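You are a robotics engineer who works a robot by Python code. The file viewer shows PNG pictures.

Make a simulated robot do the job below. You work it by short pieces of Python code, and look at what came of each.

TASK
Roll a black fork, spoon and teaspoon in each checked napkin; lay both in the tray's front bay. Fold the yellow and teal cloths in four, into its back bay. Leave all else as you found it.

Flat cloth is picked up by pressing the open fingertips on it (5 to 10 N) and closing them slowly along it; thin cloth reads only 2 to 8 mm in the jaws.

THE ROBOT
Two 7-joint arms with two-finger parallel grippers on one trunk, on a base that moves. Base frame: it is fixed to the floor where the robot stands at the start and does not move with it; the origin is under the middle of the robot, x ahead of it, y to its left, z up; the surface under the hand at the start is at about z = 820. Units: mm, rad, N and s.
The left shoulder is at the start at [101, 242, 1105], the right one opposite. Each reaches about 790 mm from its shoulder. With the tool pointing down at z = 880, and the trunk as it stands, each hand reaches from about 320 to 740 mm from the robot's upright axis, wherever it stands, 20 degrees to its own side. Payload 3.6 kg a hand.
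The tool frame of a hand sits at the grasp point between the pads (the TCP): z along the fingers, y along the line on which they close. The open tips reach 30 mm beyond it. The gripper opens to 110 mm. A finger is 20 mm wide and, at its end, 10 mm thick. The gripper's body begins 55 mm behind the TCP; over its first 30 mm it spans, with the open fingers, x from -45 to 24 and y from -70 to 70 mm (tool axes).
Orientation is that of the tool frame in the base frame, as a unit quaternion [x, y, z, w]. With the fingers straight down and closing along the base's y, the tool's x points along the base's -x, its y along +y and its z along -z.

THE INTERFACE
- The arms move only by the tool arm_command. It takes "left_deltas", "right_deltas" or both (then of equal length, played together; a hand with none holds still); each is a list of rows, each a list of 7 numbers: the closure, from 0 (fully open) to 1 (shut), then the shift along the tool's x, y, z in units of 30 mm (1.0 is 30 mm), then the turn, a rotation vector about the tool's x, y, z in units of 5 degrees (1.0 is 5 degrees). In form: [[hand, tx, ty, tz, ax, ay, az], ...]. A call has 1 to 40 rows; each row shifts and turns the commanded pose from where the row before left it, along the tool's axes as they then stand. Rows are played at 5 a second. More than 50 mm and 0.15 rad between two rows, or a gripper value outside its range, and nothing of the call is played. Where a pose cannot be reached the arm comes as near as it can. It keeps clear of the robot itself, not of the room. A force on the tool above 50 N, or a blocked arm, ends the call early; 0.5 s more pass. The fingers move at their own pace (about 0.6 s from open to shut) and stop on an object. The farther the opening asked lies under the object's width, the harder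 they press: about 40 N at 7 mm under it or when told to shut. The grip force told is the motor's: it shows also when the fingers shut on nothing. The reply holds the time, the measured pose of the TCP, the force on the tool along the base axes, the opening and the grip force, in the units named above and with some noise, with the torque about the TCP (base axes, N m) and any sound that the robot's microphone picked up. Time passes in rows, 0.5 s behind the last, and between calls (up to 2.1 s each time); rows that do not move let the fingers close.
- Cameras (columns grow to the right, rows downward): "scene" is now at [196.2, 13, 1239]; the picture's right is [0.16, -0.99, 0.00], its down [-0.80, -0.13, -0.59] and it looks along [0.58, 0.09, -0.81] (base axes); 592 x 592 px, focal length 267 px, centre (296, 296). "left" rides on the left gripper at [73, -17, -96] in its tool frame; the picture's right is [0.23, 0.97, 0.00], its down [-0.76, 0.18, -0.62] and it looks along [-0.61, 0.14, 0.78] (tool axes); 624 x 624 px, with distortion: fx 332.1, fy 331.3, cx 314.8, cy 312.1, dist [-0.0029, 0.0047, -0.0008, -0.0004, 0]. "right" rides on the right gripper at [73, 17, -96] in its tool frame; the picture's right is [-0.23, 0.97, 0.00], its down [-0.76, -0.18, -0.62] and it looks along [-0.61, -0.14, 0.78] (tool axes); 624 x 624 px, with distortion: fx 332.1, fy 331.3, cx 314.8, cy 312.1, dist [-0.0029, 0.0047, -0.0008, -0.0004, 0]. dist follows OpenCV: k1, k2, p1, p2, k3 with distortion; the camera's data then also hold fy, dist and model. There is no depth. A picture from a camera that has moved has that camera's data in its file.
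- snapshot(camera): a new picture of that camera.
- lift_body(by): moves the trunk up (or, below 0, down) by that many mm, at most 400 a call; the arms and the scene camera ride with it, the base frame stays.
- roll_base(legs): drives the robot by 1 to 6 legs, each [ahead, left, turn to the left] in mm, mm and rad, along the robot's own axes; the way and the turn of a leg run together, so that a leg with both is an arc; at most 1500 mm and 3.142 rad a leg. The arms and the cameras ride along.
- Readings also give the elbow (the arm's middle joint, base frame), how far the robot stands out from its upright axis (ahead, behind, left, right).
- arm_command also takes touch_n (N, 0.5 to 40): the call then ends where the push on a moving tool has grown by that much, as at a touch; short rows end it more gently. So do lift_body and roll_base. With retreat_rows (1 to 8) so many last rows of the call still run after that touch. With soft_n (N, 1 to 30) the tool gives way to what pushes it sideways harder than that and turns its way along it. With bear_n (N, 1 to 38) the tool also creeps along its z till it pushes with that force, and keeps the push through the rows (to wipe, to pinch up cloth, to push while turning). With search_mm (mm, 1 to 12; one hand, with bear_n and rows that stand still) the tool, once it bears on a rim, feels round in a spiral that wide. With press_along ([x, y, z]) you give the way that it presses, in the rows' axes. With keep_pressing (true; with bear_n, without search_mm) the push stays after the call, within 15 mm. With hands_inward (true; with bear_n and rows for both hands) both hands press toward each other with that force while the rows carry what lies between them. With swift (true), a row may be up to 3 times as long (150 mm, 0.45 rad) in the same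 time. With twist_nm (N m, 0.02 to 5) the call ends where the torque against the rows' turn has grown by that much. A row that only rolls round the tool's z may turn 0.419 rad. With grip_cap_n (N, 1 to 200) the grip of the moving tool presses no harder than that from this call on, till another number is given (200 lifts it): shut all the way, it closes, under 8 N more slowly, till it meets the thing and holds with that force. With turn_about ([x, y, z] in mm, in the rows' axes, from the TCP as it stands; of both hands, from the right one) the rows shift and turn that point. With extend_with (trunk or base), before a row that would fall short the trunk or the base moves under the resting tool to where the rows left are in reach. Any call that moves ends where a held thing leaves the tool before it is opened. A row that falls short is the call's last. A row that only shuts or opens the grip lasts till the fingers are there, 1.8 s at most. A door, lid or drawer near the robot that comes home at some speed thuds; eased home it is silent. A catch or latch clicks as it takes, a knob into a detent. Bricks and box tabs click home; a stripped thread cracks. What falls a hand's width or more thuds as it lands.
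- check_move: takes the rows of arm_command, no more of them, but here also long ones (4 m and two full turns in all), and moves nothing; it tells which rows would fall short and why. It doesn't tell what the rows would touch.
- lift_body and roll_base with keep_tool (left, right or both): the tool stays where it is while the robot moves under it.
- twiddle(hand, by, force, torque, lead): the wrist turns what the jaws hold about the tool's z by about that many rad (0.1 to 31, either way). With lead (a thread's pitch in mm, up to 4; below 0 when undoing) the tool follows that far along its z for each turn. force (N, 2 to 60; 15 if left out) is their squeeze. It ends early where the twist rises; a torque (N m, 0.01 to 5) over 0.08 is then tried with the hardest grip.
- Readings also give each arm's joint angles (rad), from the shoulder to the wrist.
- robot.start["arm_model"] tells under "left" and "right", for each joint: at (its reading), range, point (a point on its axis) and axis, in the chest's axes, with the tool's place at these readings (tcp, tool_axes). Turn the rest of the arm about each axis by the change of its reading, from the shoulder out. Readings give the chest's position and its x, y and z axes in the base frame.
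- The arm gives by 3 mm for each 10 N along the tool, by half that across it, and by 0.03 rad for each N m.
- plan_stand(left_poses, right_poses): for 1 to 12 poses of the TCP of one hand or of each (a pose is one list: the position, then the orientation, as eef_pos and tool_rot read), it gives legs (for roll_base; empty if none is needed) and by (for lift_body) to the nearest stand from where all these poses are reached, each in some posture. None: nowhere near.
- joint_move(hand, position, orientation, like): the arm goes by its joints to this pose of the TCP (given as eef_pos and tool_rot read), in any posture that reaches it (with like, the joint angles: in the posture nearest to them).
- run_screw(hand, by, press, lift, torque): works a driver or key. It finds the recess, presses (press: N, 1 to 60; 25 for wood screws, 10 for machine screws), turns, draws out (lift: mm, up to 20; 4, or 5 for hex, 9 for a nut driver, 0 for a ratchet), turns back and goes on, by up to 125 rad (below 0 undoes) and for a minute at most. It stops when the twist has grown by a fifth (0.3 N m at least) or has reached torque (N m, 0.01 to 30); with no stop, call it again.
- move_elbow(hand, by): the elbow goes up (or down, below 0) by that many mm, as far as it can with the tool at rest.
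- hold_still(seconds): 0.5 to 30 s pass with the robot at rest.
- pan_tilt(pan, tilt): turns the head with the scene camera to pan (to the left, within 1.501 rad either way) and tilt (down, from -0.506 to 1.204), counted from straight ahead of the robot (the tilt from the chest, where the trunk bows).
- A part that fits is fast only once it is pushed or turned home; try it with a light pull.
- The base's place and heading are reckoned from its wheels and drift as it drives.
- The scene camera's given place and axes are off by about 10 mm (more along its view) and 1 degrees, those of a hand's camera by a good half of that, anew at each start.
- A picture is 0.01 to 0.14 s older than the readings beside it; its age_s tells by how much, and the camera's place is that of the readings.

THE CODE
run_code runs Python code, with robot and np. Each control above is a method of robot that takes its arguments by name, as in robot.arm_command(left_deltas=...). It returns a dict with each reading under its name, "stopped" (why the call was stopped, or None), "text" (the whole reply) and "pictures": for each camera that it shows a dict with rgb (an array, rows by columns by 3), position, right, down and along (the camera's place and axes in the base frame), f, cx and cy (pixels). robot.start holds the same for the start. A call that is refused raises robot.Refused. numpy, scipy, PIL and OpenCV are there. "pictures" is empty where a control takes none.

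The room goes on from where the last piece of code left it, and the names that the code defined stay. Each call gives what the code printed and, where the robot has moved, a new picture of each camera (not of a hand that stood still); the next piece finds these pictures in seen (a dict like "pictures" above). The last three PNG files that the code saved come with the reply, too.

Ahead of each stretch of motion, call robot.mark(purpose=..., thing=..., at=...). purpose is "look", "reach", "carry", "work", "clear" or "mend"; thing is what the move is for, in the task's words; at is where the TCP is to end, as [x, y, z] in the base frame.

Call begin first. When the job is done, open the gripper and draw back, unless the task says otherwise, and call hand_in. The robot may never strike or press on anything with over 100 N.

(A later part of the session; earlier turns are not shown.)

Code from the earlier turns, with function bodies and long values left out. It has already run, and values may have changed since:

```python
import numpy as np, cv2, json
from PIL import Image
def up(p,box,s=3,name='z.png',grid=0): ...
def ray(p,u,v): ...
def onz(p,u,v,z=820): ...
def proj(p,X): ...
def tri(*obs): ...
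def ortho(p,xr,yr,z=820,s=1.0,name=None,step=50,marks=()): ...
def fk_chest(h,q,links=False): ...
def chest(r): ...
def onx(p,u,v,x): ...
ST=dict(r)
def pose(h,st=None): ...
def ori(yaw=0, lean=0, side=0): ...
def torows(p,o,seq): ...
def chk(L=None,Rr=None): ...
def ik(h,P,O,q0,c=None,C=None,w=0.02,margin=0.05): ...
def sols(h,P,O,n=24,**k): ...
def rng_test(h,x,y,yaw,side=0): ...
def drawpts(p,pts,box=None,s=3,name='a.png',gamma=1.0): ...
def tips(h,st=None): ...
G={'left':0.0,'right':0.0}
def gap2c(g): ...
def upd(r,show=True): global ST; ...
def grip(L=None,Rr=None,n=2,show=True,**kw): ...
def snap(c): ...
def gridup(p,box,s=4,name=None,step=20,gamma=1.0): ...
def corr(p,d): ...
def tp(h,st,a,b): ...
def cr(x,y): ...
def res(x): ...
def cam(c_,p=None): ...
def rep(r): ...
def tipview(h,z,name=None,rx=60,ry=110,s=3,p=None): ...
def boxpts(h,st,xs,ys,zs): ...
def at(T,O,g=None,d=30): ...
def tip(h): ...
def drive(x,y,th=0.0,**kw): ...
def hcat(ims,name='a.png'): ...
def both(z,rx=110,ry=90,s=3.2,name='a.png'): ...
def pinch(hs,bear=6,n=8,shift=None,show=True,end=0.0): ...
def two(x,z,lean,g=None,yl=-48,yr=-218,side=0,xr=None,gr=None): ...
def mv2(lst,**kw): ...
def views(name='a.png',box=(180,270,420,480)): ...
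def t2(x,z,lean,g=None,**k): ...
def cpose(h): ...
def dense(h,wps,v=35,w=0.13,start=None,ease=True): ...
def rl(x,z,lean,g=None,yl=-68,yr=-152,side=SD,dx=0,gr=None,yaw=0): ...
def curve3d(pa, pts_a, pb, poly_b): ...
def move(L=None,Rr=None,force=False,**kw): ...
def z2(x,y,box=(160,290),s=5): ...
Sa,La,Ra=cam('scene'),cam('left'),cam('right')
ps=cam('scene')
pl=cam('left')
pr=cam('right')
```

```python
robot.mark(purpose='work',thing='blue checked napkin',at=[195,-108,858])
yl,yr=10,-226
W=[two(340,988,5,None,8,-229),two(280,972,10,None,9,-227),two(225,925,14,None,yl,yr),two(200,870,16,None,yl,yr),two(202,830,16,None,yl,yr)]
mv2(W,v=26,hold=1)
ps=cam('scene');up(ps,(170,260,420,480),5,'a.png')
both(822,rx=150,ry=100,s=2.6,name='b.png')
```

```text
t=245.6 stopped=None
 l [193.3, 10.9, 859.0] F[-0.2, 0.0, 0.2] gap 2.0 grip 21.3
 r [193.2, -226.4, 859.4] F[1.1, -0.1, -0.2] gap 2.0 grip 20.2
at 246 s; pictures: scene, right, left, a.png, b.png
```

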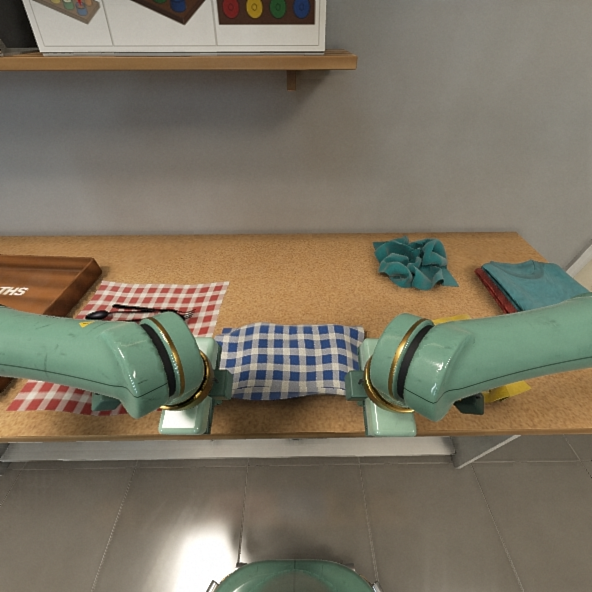

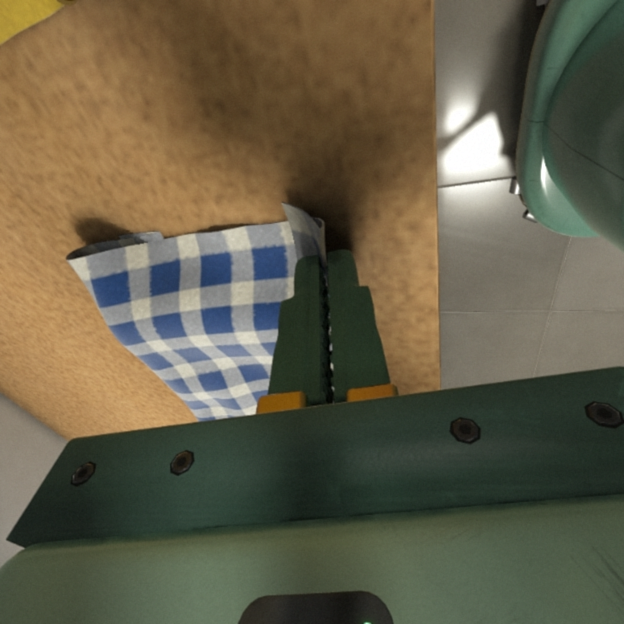

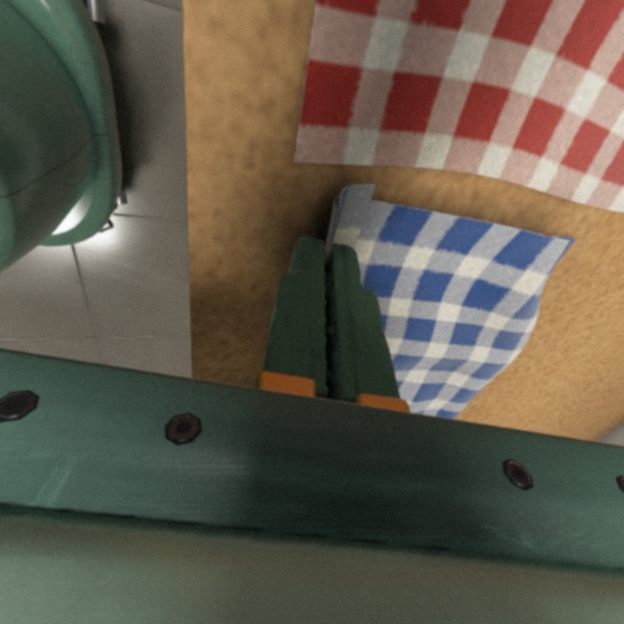

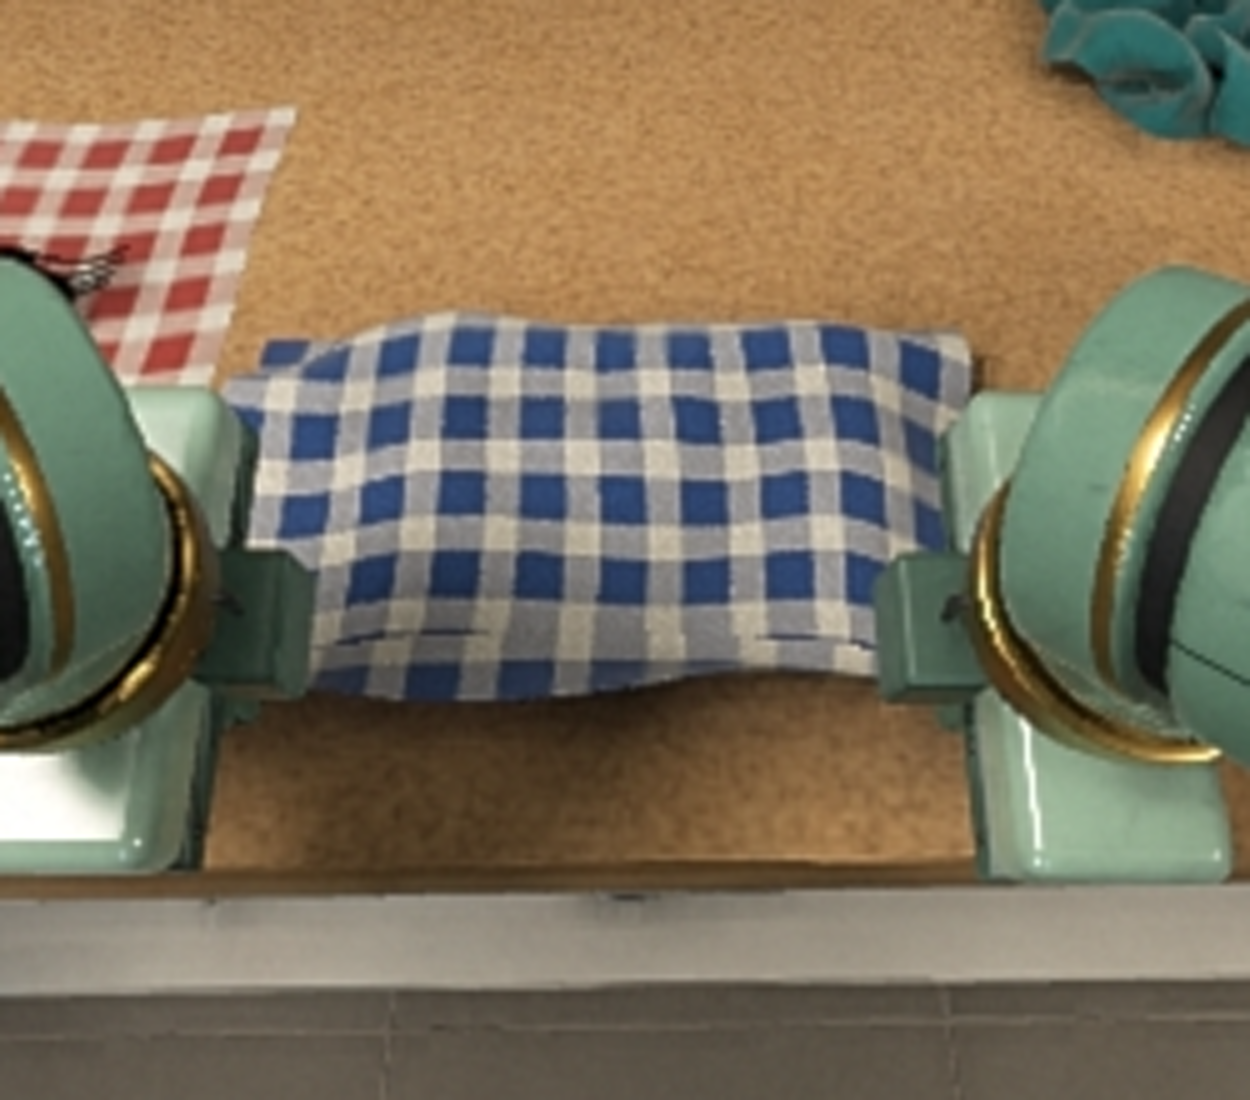

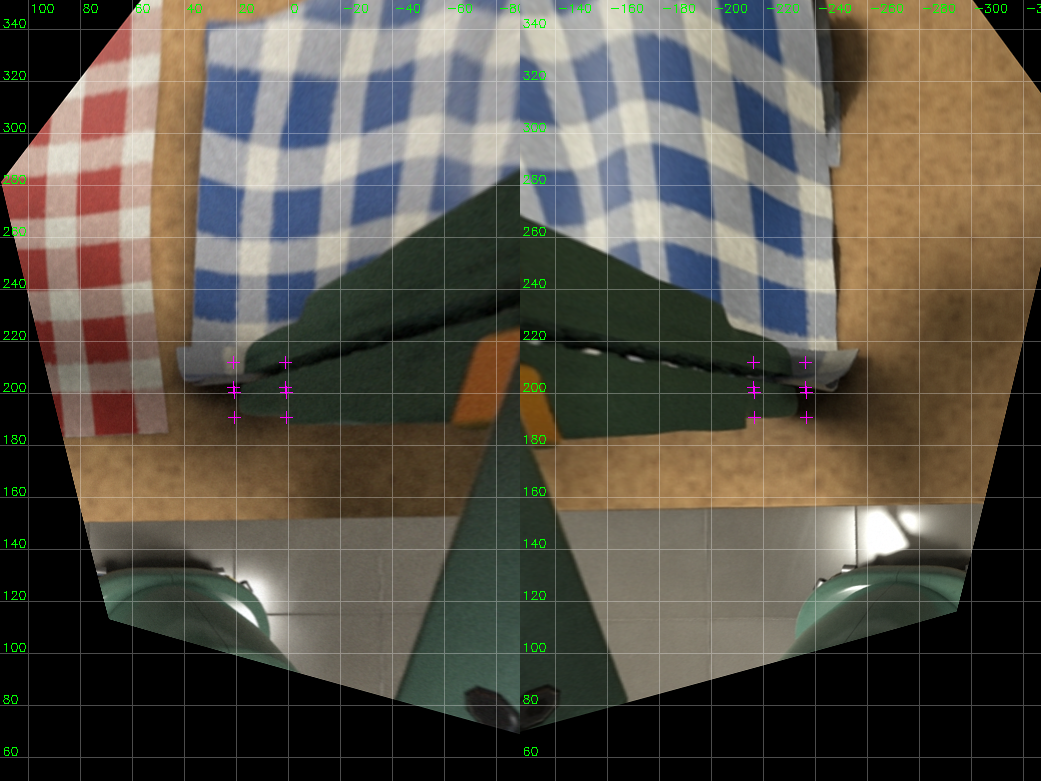

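```python
robot.mark(purpose='clear',thing='blue checked napkin',at=[300,-110,905])
grip(14,14,n=3,show=False)
W=[two(188,826,12,14,yl,yr),two(170,825,6,14,yl,yr),two(166,838,4,18,yl,yr),two(180,875,3,30,yl,yr-2),two(260,895,1,36,12,-234),two(303,875,0,36,13,-237)]
mv2(W,v=22,hold=1)
ps=cam('scene');up(ps,(170,260,420,480),5,'a.png')
both(822,rx=150,ry=80,s=3.2,name='b.png')
```

```text
t=249.4 stopped=None
 l [303.1, 12.1, 905.4] F[0.3, 0.3, 0.8] gap 36.0 grip 0.0
 r [302.6, -236.9, 905.4] F[0.0, -0.2, -0.2] gap 36.0 grip 0.1
at 249 s; pictures: scene, right, left, a.png, b.png
```

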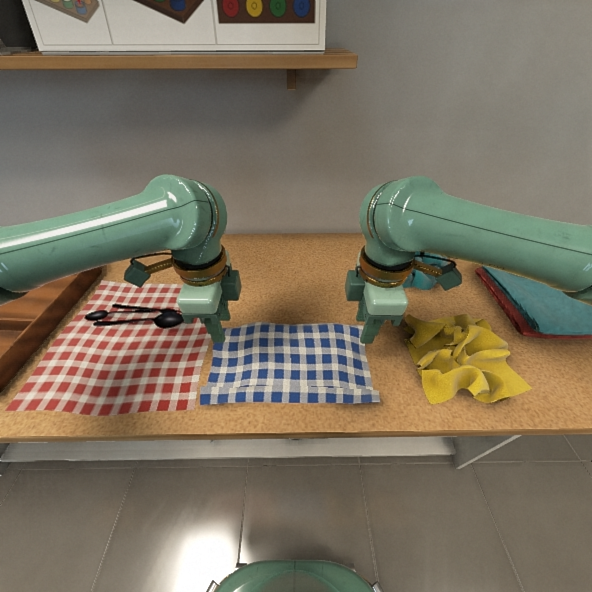

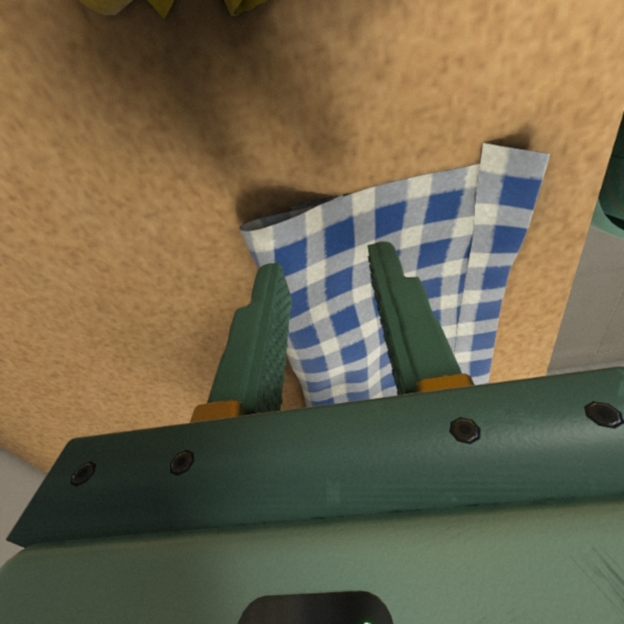

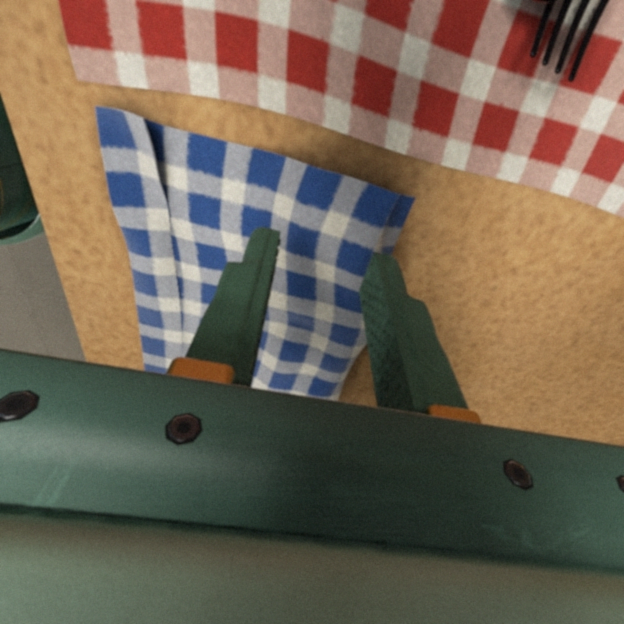

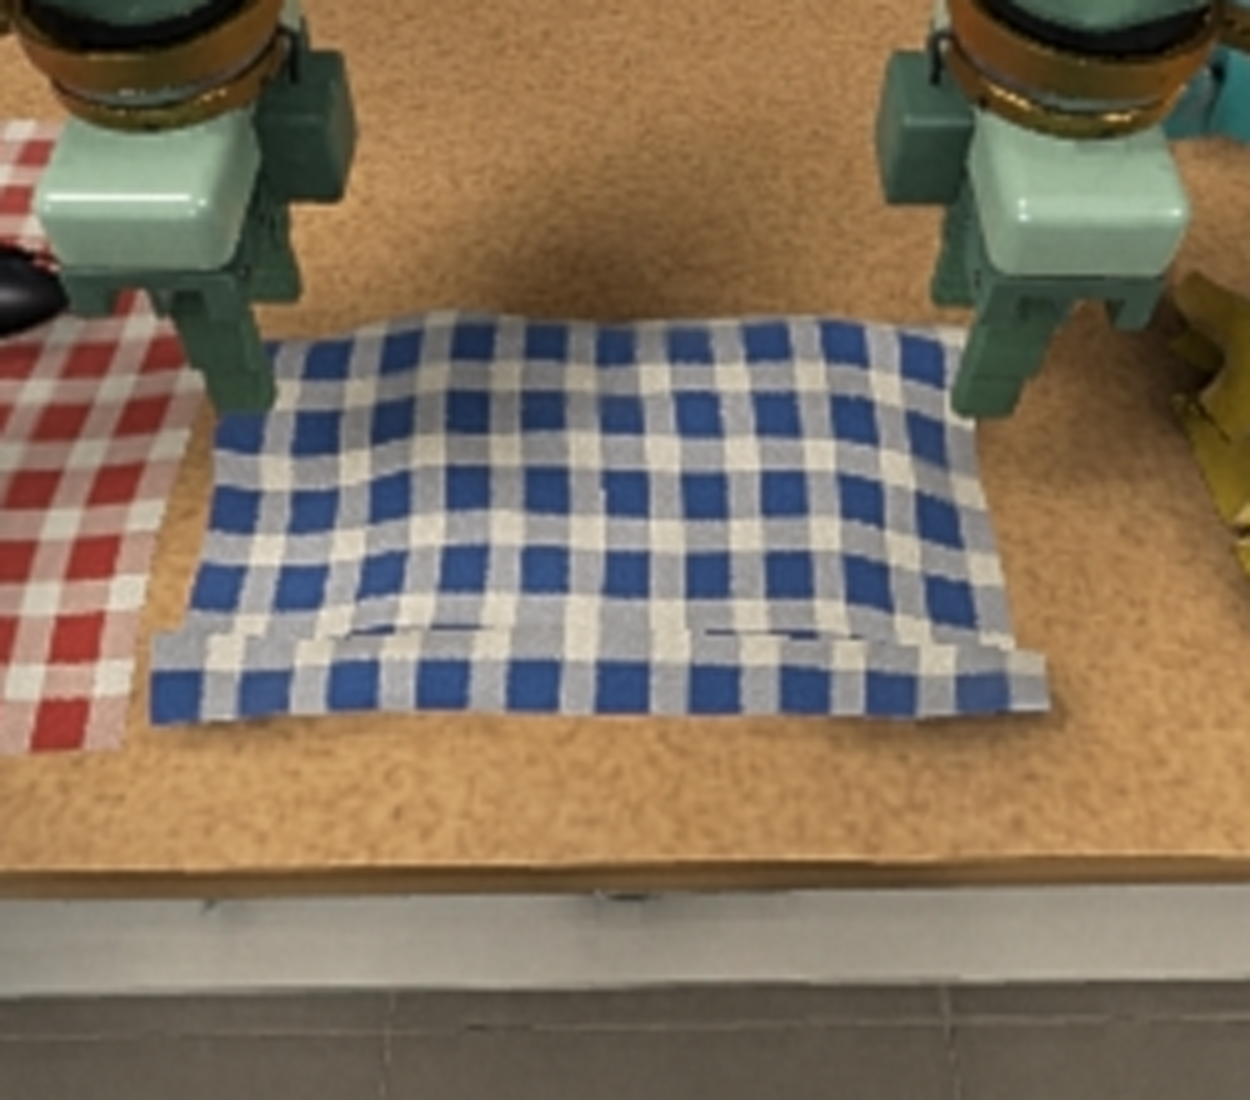

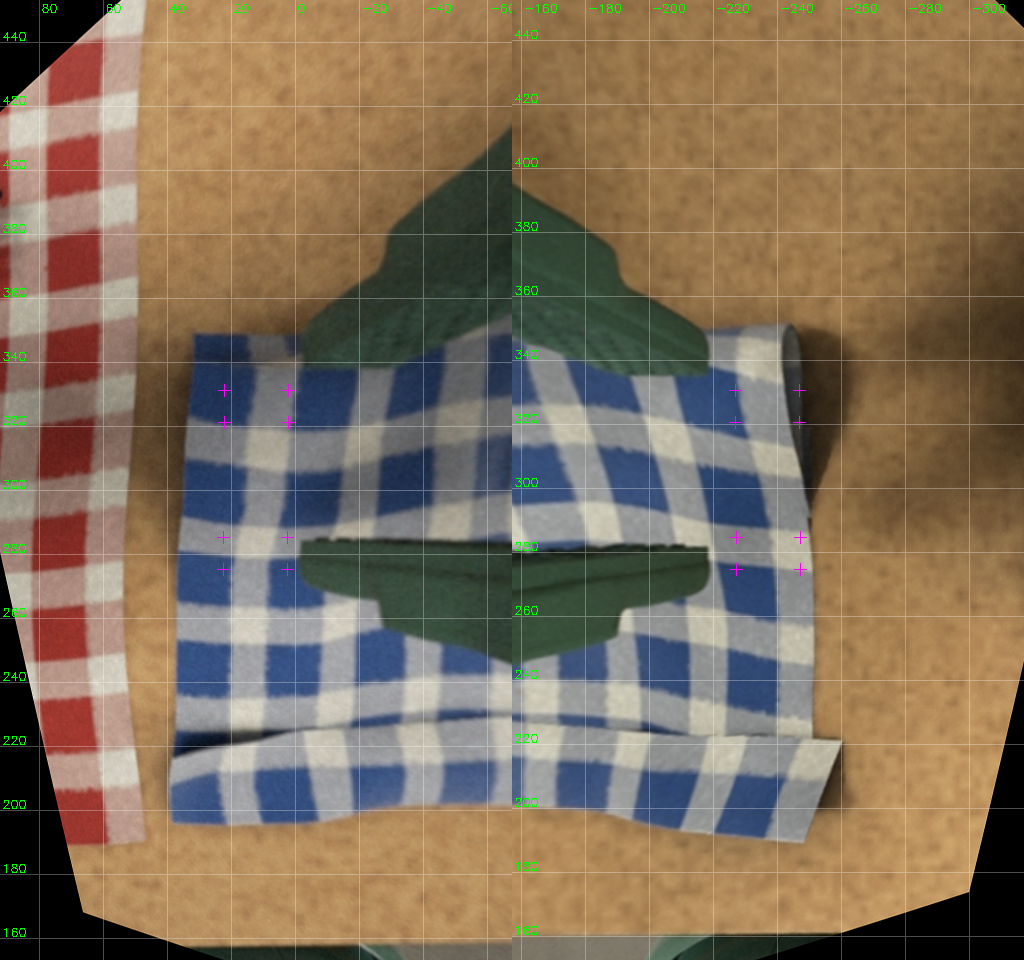

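```python
robot.mark(purpose='reach',thing='blue checked napkin',at=[302,-114,852])
mv2([two(302,845,0,36,11,-239),two(302,824,0,36,10,-239)],v=18,hold=1)
robot.mark(purpose='work',thing='blue checked napkin',at=[302,-114,850])
pinch(['left','right'],8,9)
grip(0,0,n=2)
both(822,rx=110,ry=80,s=3.2,name='b.png')
```

```text
t=250.7 stopped=None
 l [302.5, 9.4, 854.0] F[-0.4, 0.2, 0.6] gap 36.0 grip 0.0
 r [302.0, -238.5, 853.5] F[-0.1, -0.3, 0.2] gap 36.0 grip 0.0
t=253.6 stopped=None
 l [302.3, 9.2, 850.0] F[0.9, 0.4, 7.9] gap 3.5 grip 21.3
 r [301.9, -238.0, 849.9] F[-1.3, -0.5, 7.7] gap 2.3 grip 20.9
t=254.1 stopped=None
 l [302.3, 9.2, 850.0] F[1.1, 0.4, 7.9] gap 3.5 grip 20.8
 r [301.9, -238.0, 849.9] F[-1.4, -0.8, 7.8] gap 2.3 grip 20.5
at 254 s; pictures: scene, right, left, b.png
```

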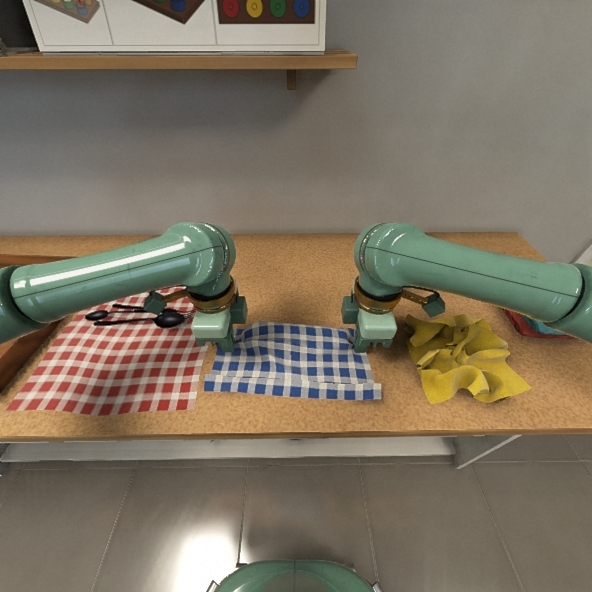

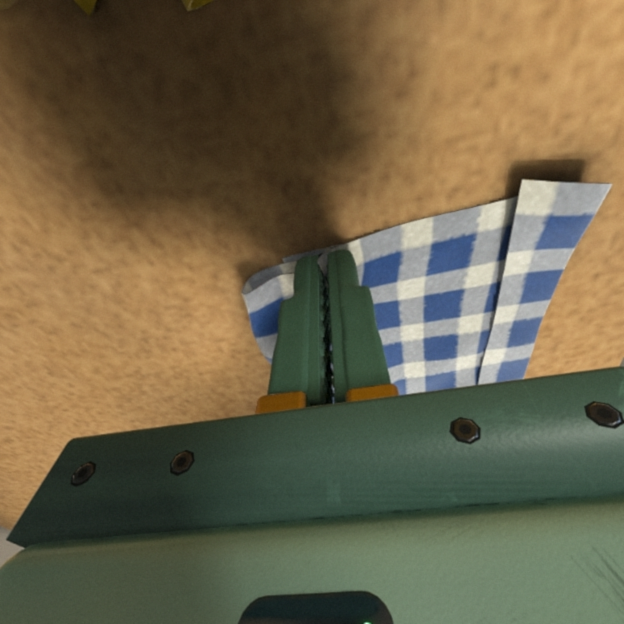

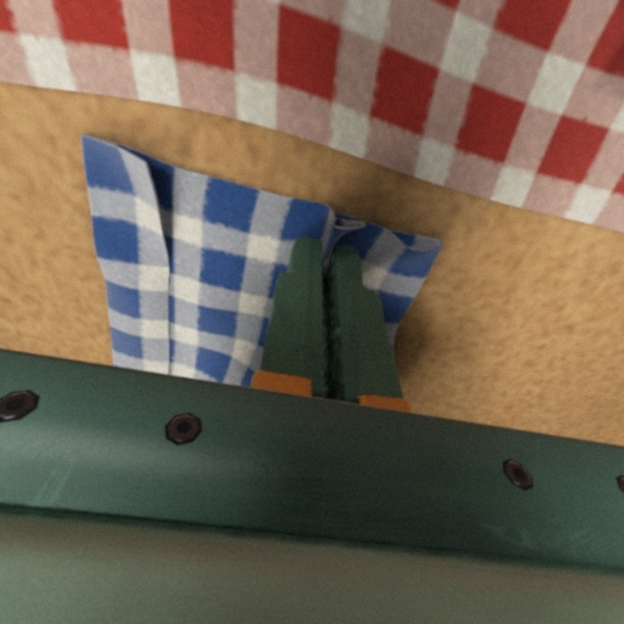

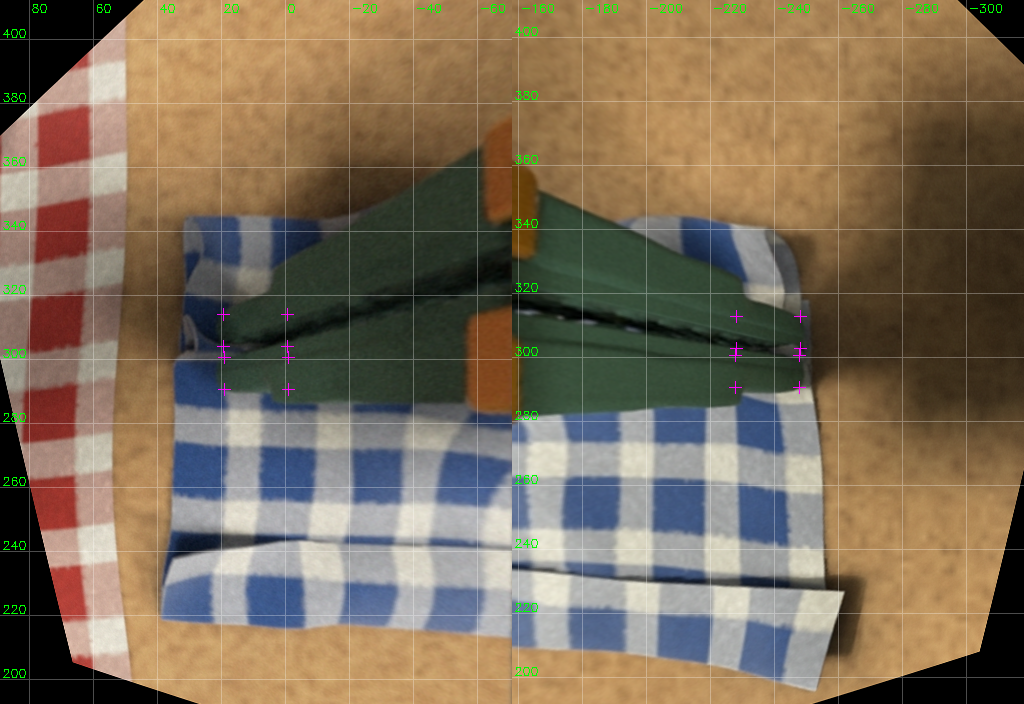

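```python
pr=cam('right');pl=cam('left')
a=drawpts(pr,[],(220,200,420,400),4,None,0.7);b=drawpts(pl,[],(260,160,460,360),4,None,0.7)
hcat([b,a],'a.png')
ps=cam('scene');up(ps,(190,300,400,420),6,'b.png')
```

```text
at 254 s; pictures: a.png, b.png
```

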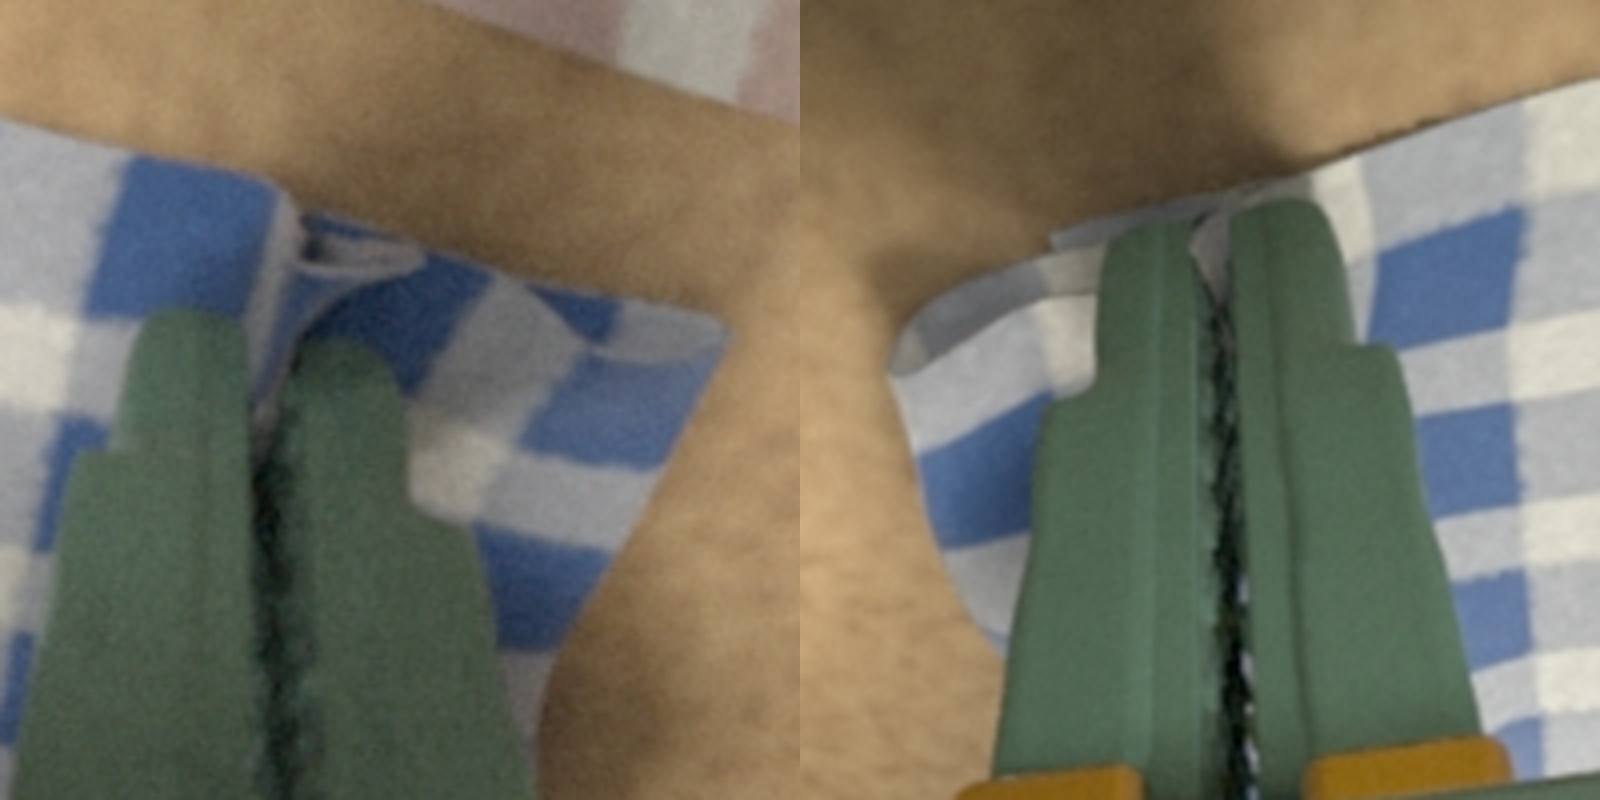

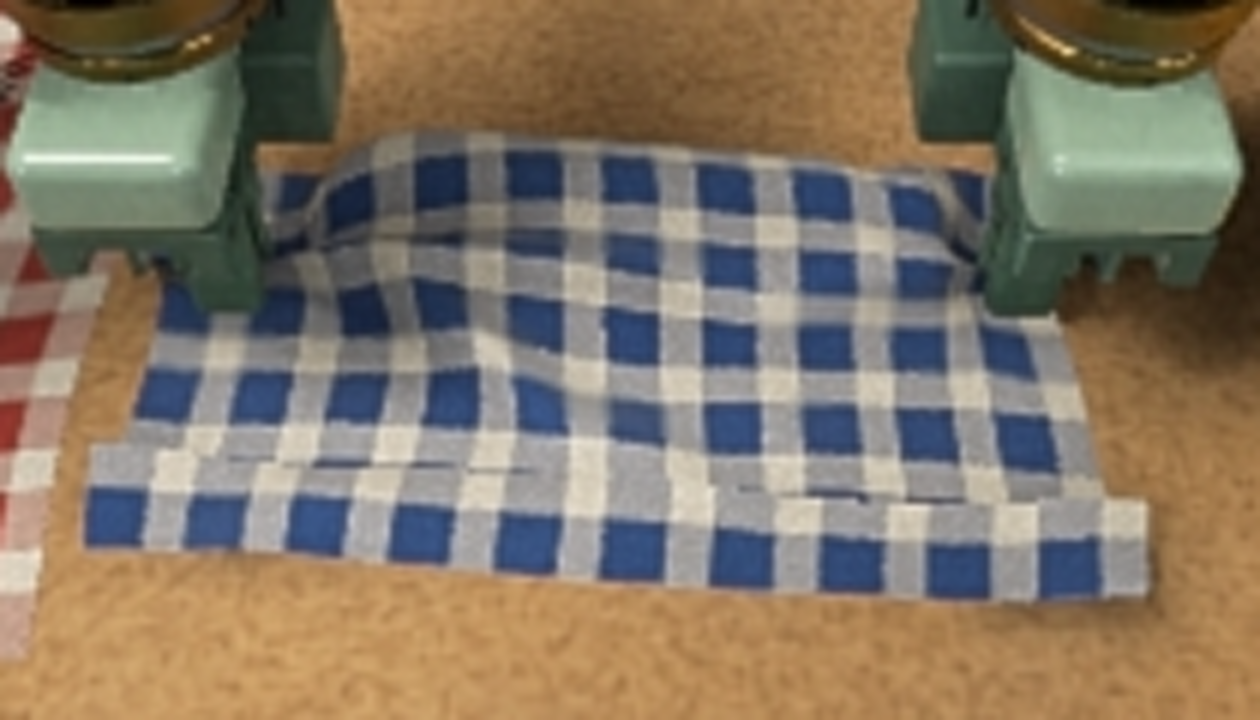

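```python
robot.mark(purpose='work',thing='blue checked napkin',at=[304,-114,870])
mv2([two(305,840,0,None,9,-238)],v=8,hold=1)
pr=cam('right');pl=cam('left')
a=drawpts(pr,[],(220,170,420,370),4,None,0.7);b=drawpts(pl,[],(260,160,460,360),4,None,0.7)
hcat([b,a],'a.png')
ps=cam('scene');up(ps,(190,300,400,420),6,'b.png')
```

```text
t=255.2 stopped=None
 l [305.1, 9.2, 869.8] F[0.0, 0.3, 0.0] gap 3.5 grip 21.0
 r [304.9, -238.8, 868.7] F[0.0, -0.3, -0.5] gap 2.3 grip 20.6
at 255 s; pictures: scene, right, left, a.png, b.png
```

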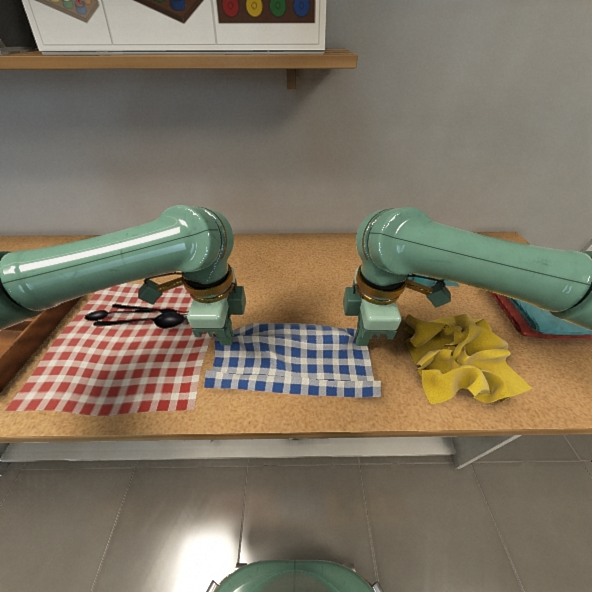

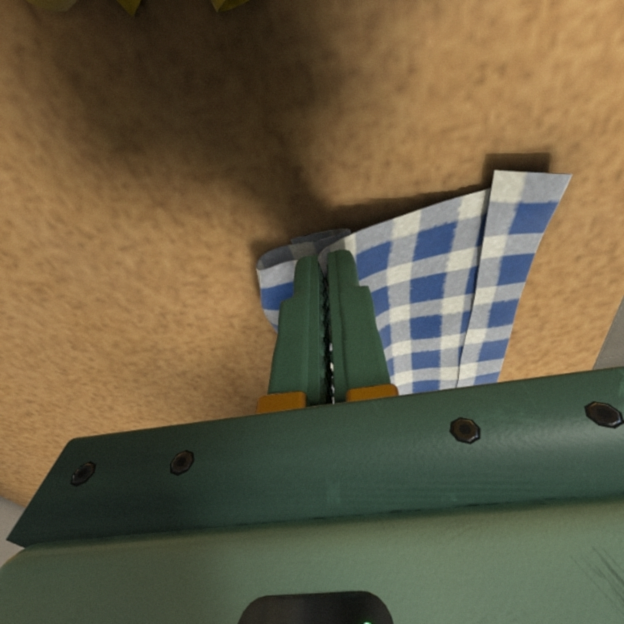

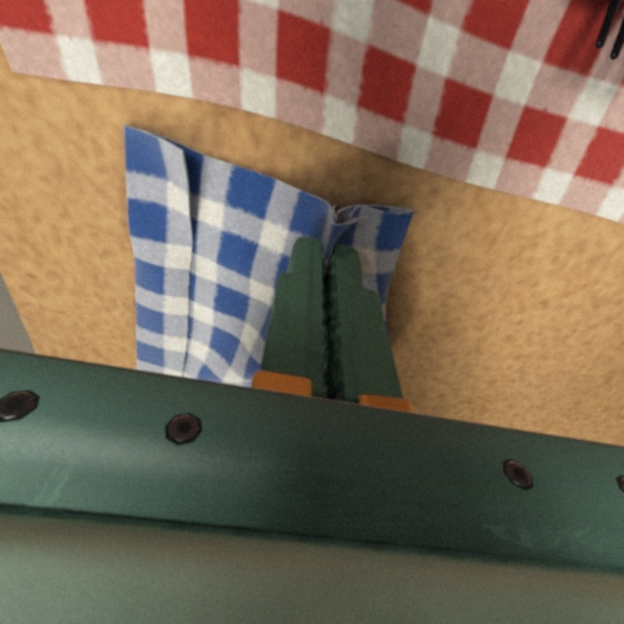

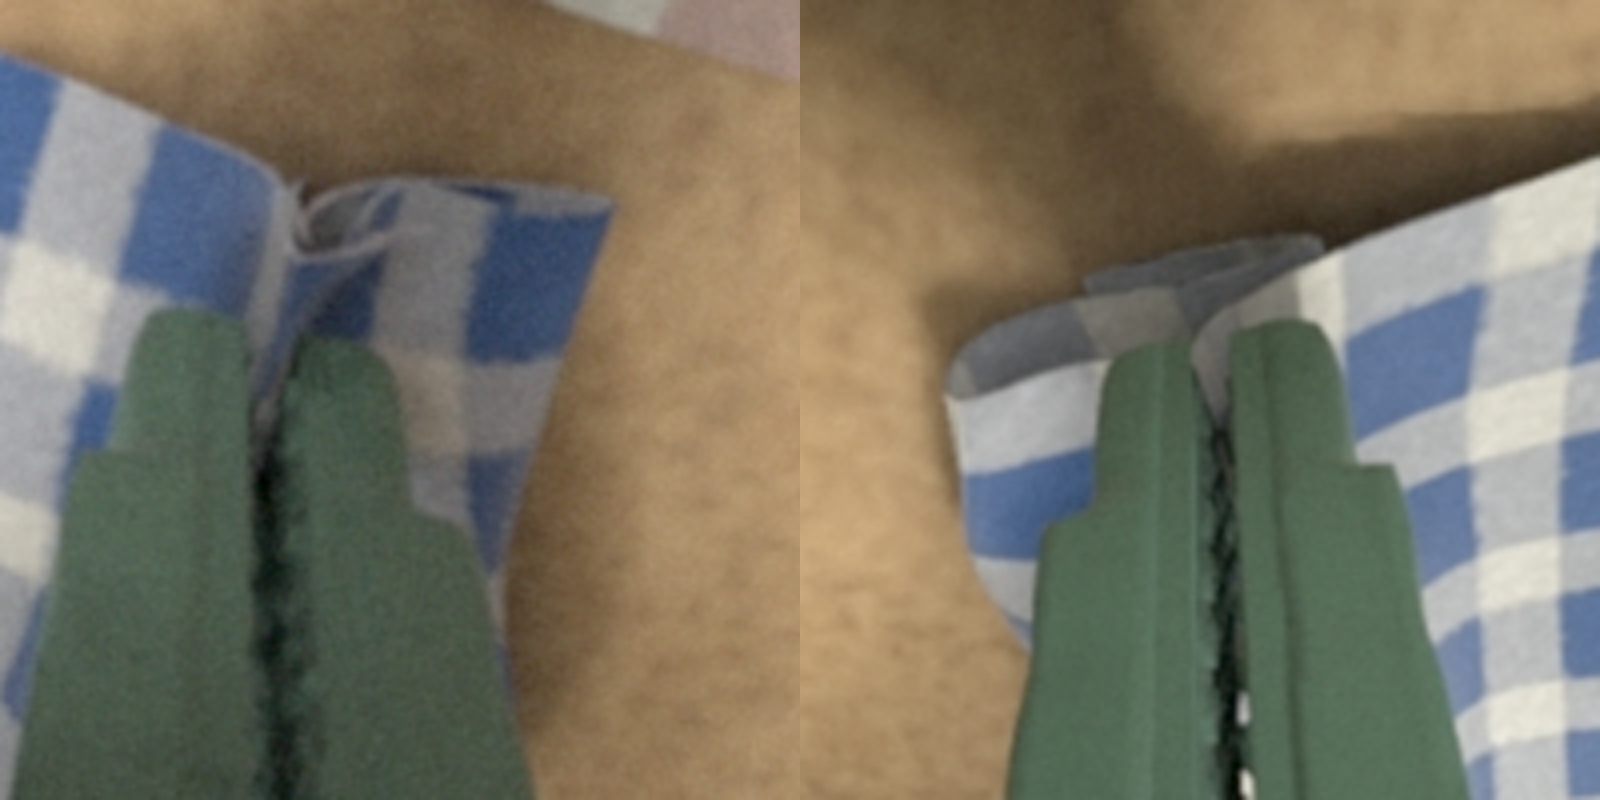

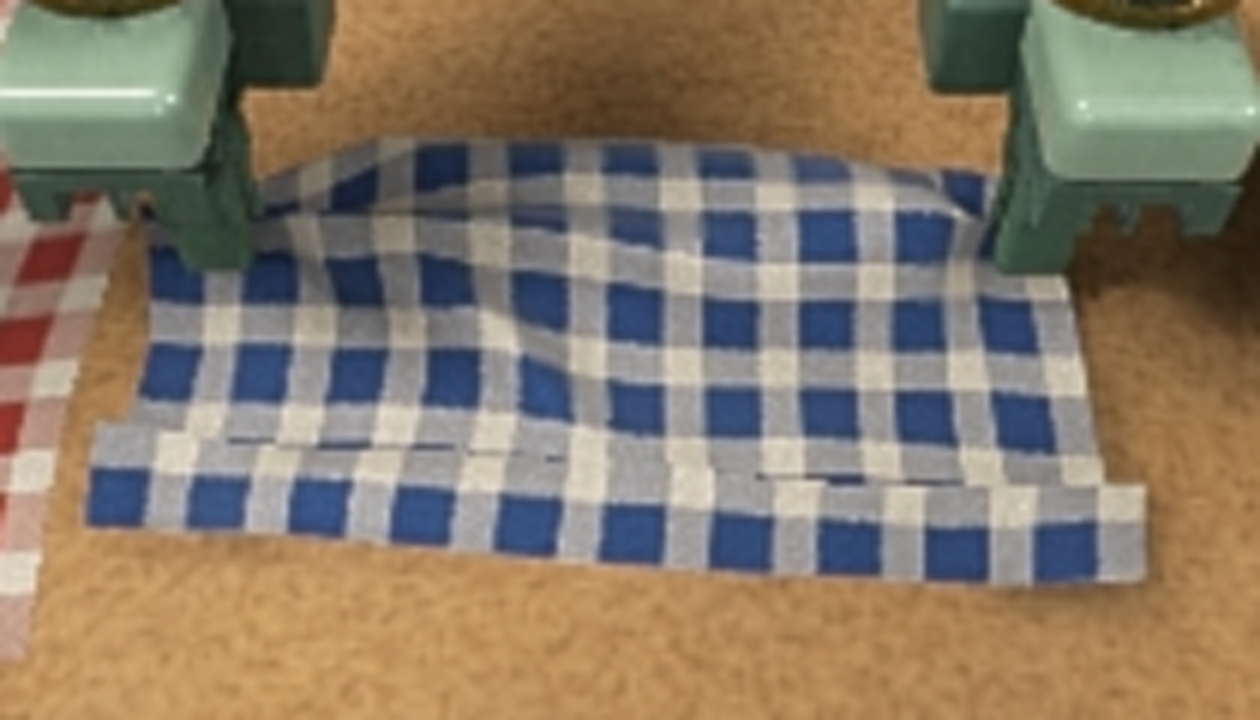

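```python
def pinch(hs,bear=6,n=8,shift=None,show=True,end=0.0,pre=2,post=1):
    out={}
    for h in hs:
        P,O=pose(h);g0=G[h];sh=np.zeros(3) if shift is None else np.array(shift[h] if isinstance(shift,dict) else shift,float)
        d=O.inv().apply(sh)/n/30;g1=gap2c(end)
        out[h+'_deltas']=[[g0,0,0,0,0,0,0]]*pre+[[float(g0+(g1-g0)*(i+1)/n),*map(float,d),0,0,0] for i in range(n)]+[[g1,0,0,0,0,0,0]]*post
        G[h]=g1
    return upd(robot.arm_command(**out,bear_n=bear),show)
robot.mark(purpose='mend',thing='blue checked napkin',at=[308,-241,850])
grip(Rr=45,n=2,show=False)
move(Rr=[at([301.5,-241,834],ori(90,2.5),45),at([301.5,-241,823.5],ori(90,2.5),45)],v=10,hold=1)
pr=cam('right');a=drawpts(pr,[],(200,170,440,370),4,None,0.7)
Image.fromarray(a).save('a.png')
tipview('right',820,'b.png',rx=90,ry=50,s=5)
```

```text
t=257.3 stopped=None
 l [305.1, 9.1, 869.4] F[-0.2, 0.3, 0.1] gap 3.5 grip 21.2
 r [300.2, -241.4, 853.1] F[0.2, -0.3, -0.3] gap 45.2 grip 0.0
at 257 s; pictures: scene, right, a.png, b.png
```

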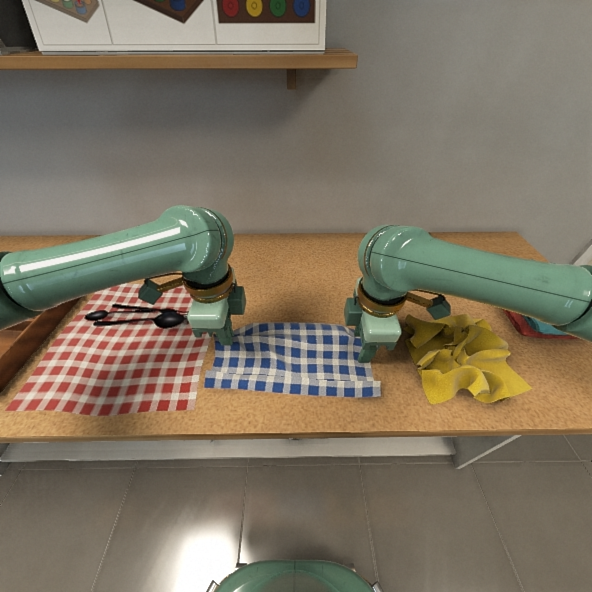

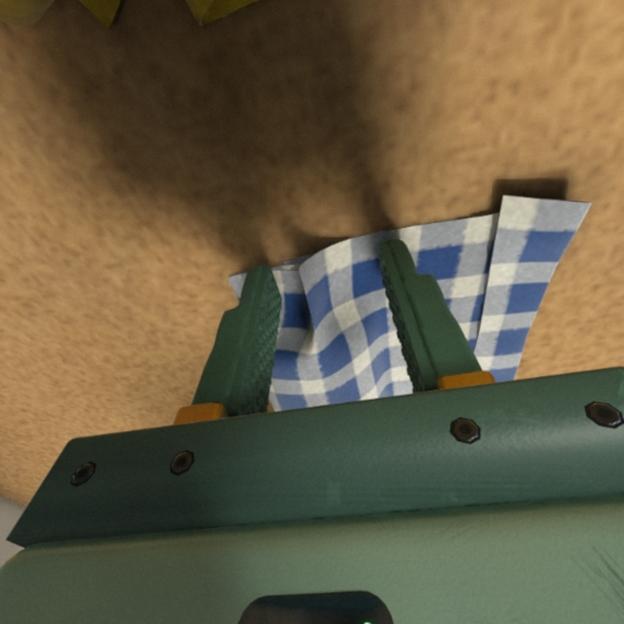

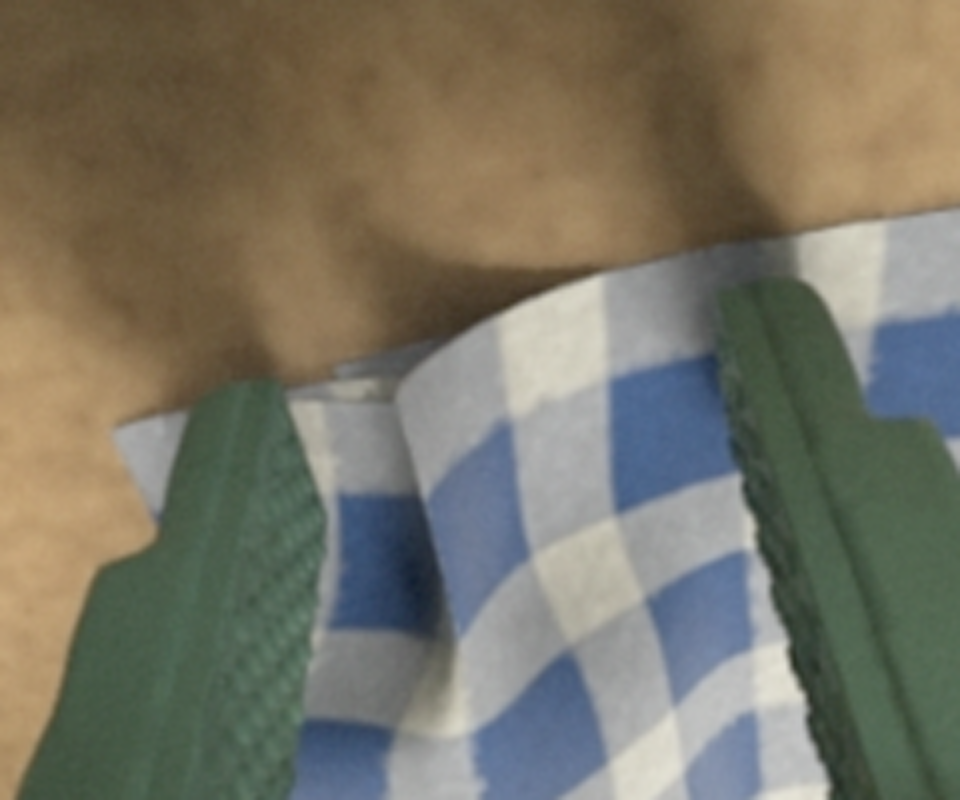

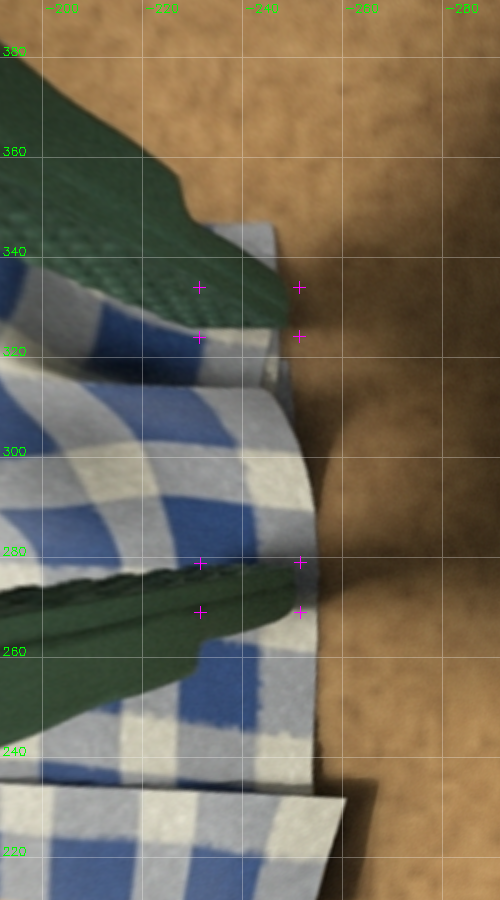

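```python
pinch(['right'],10,11,[7,0,0],pre=4,post=3)
pr=cam('right');a=drawpts(pr,[],(200,170,440,370),4,None,0.7)
Image.fromarray(a).save('a.png')
tipview('right',820,'b.png',rx=90,ry=50,s=5)
ps=cam('scene');up(ps,(190,300,400,420),6,'c.png')
```

```text
t=261.2 stopped=None
 l [304.3, 9.3, 869.8] F[-0.4, 0.5, 0.2] gap 3.5 grip 21.5
 r [305.3, -240.5, 850.0] F[-3.3, -0.3, 10.5] gap 2.3 grip 20.3
at 261 s; pictures: scene, right, a.png, b.png, c.png
```

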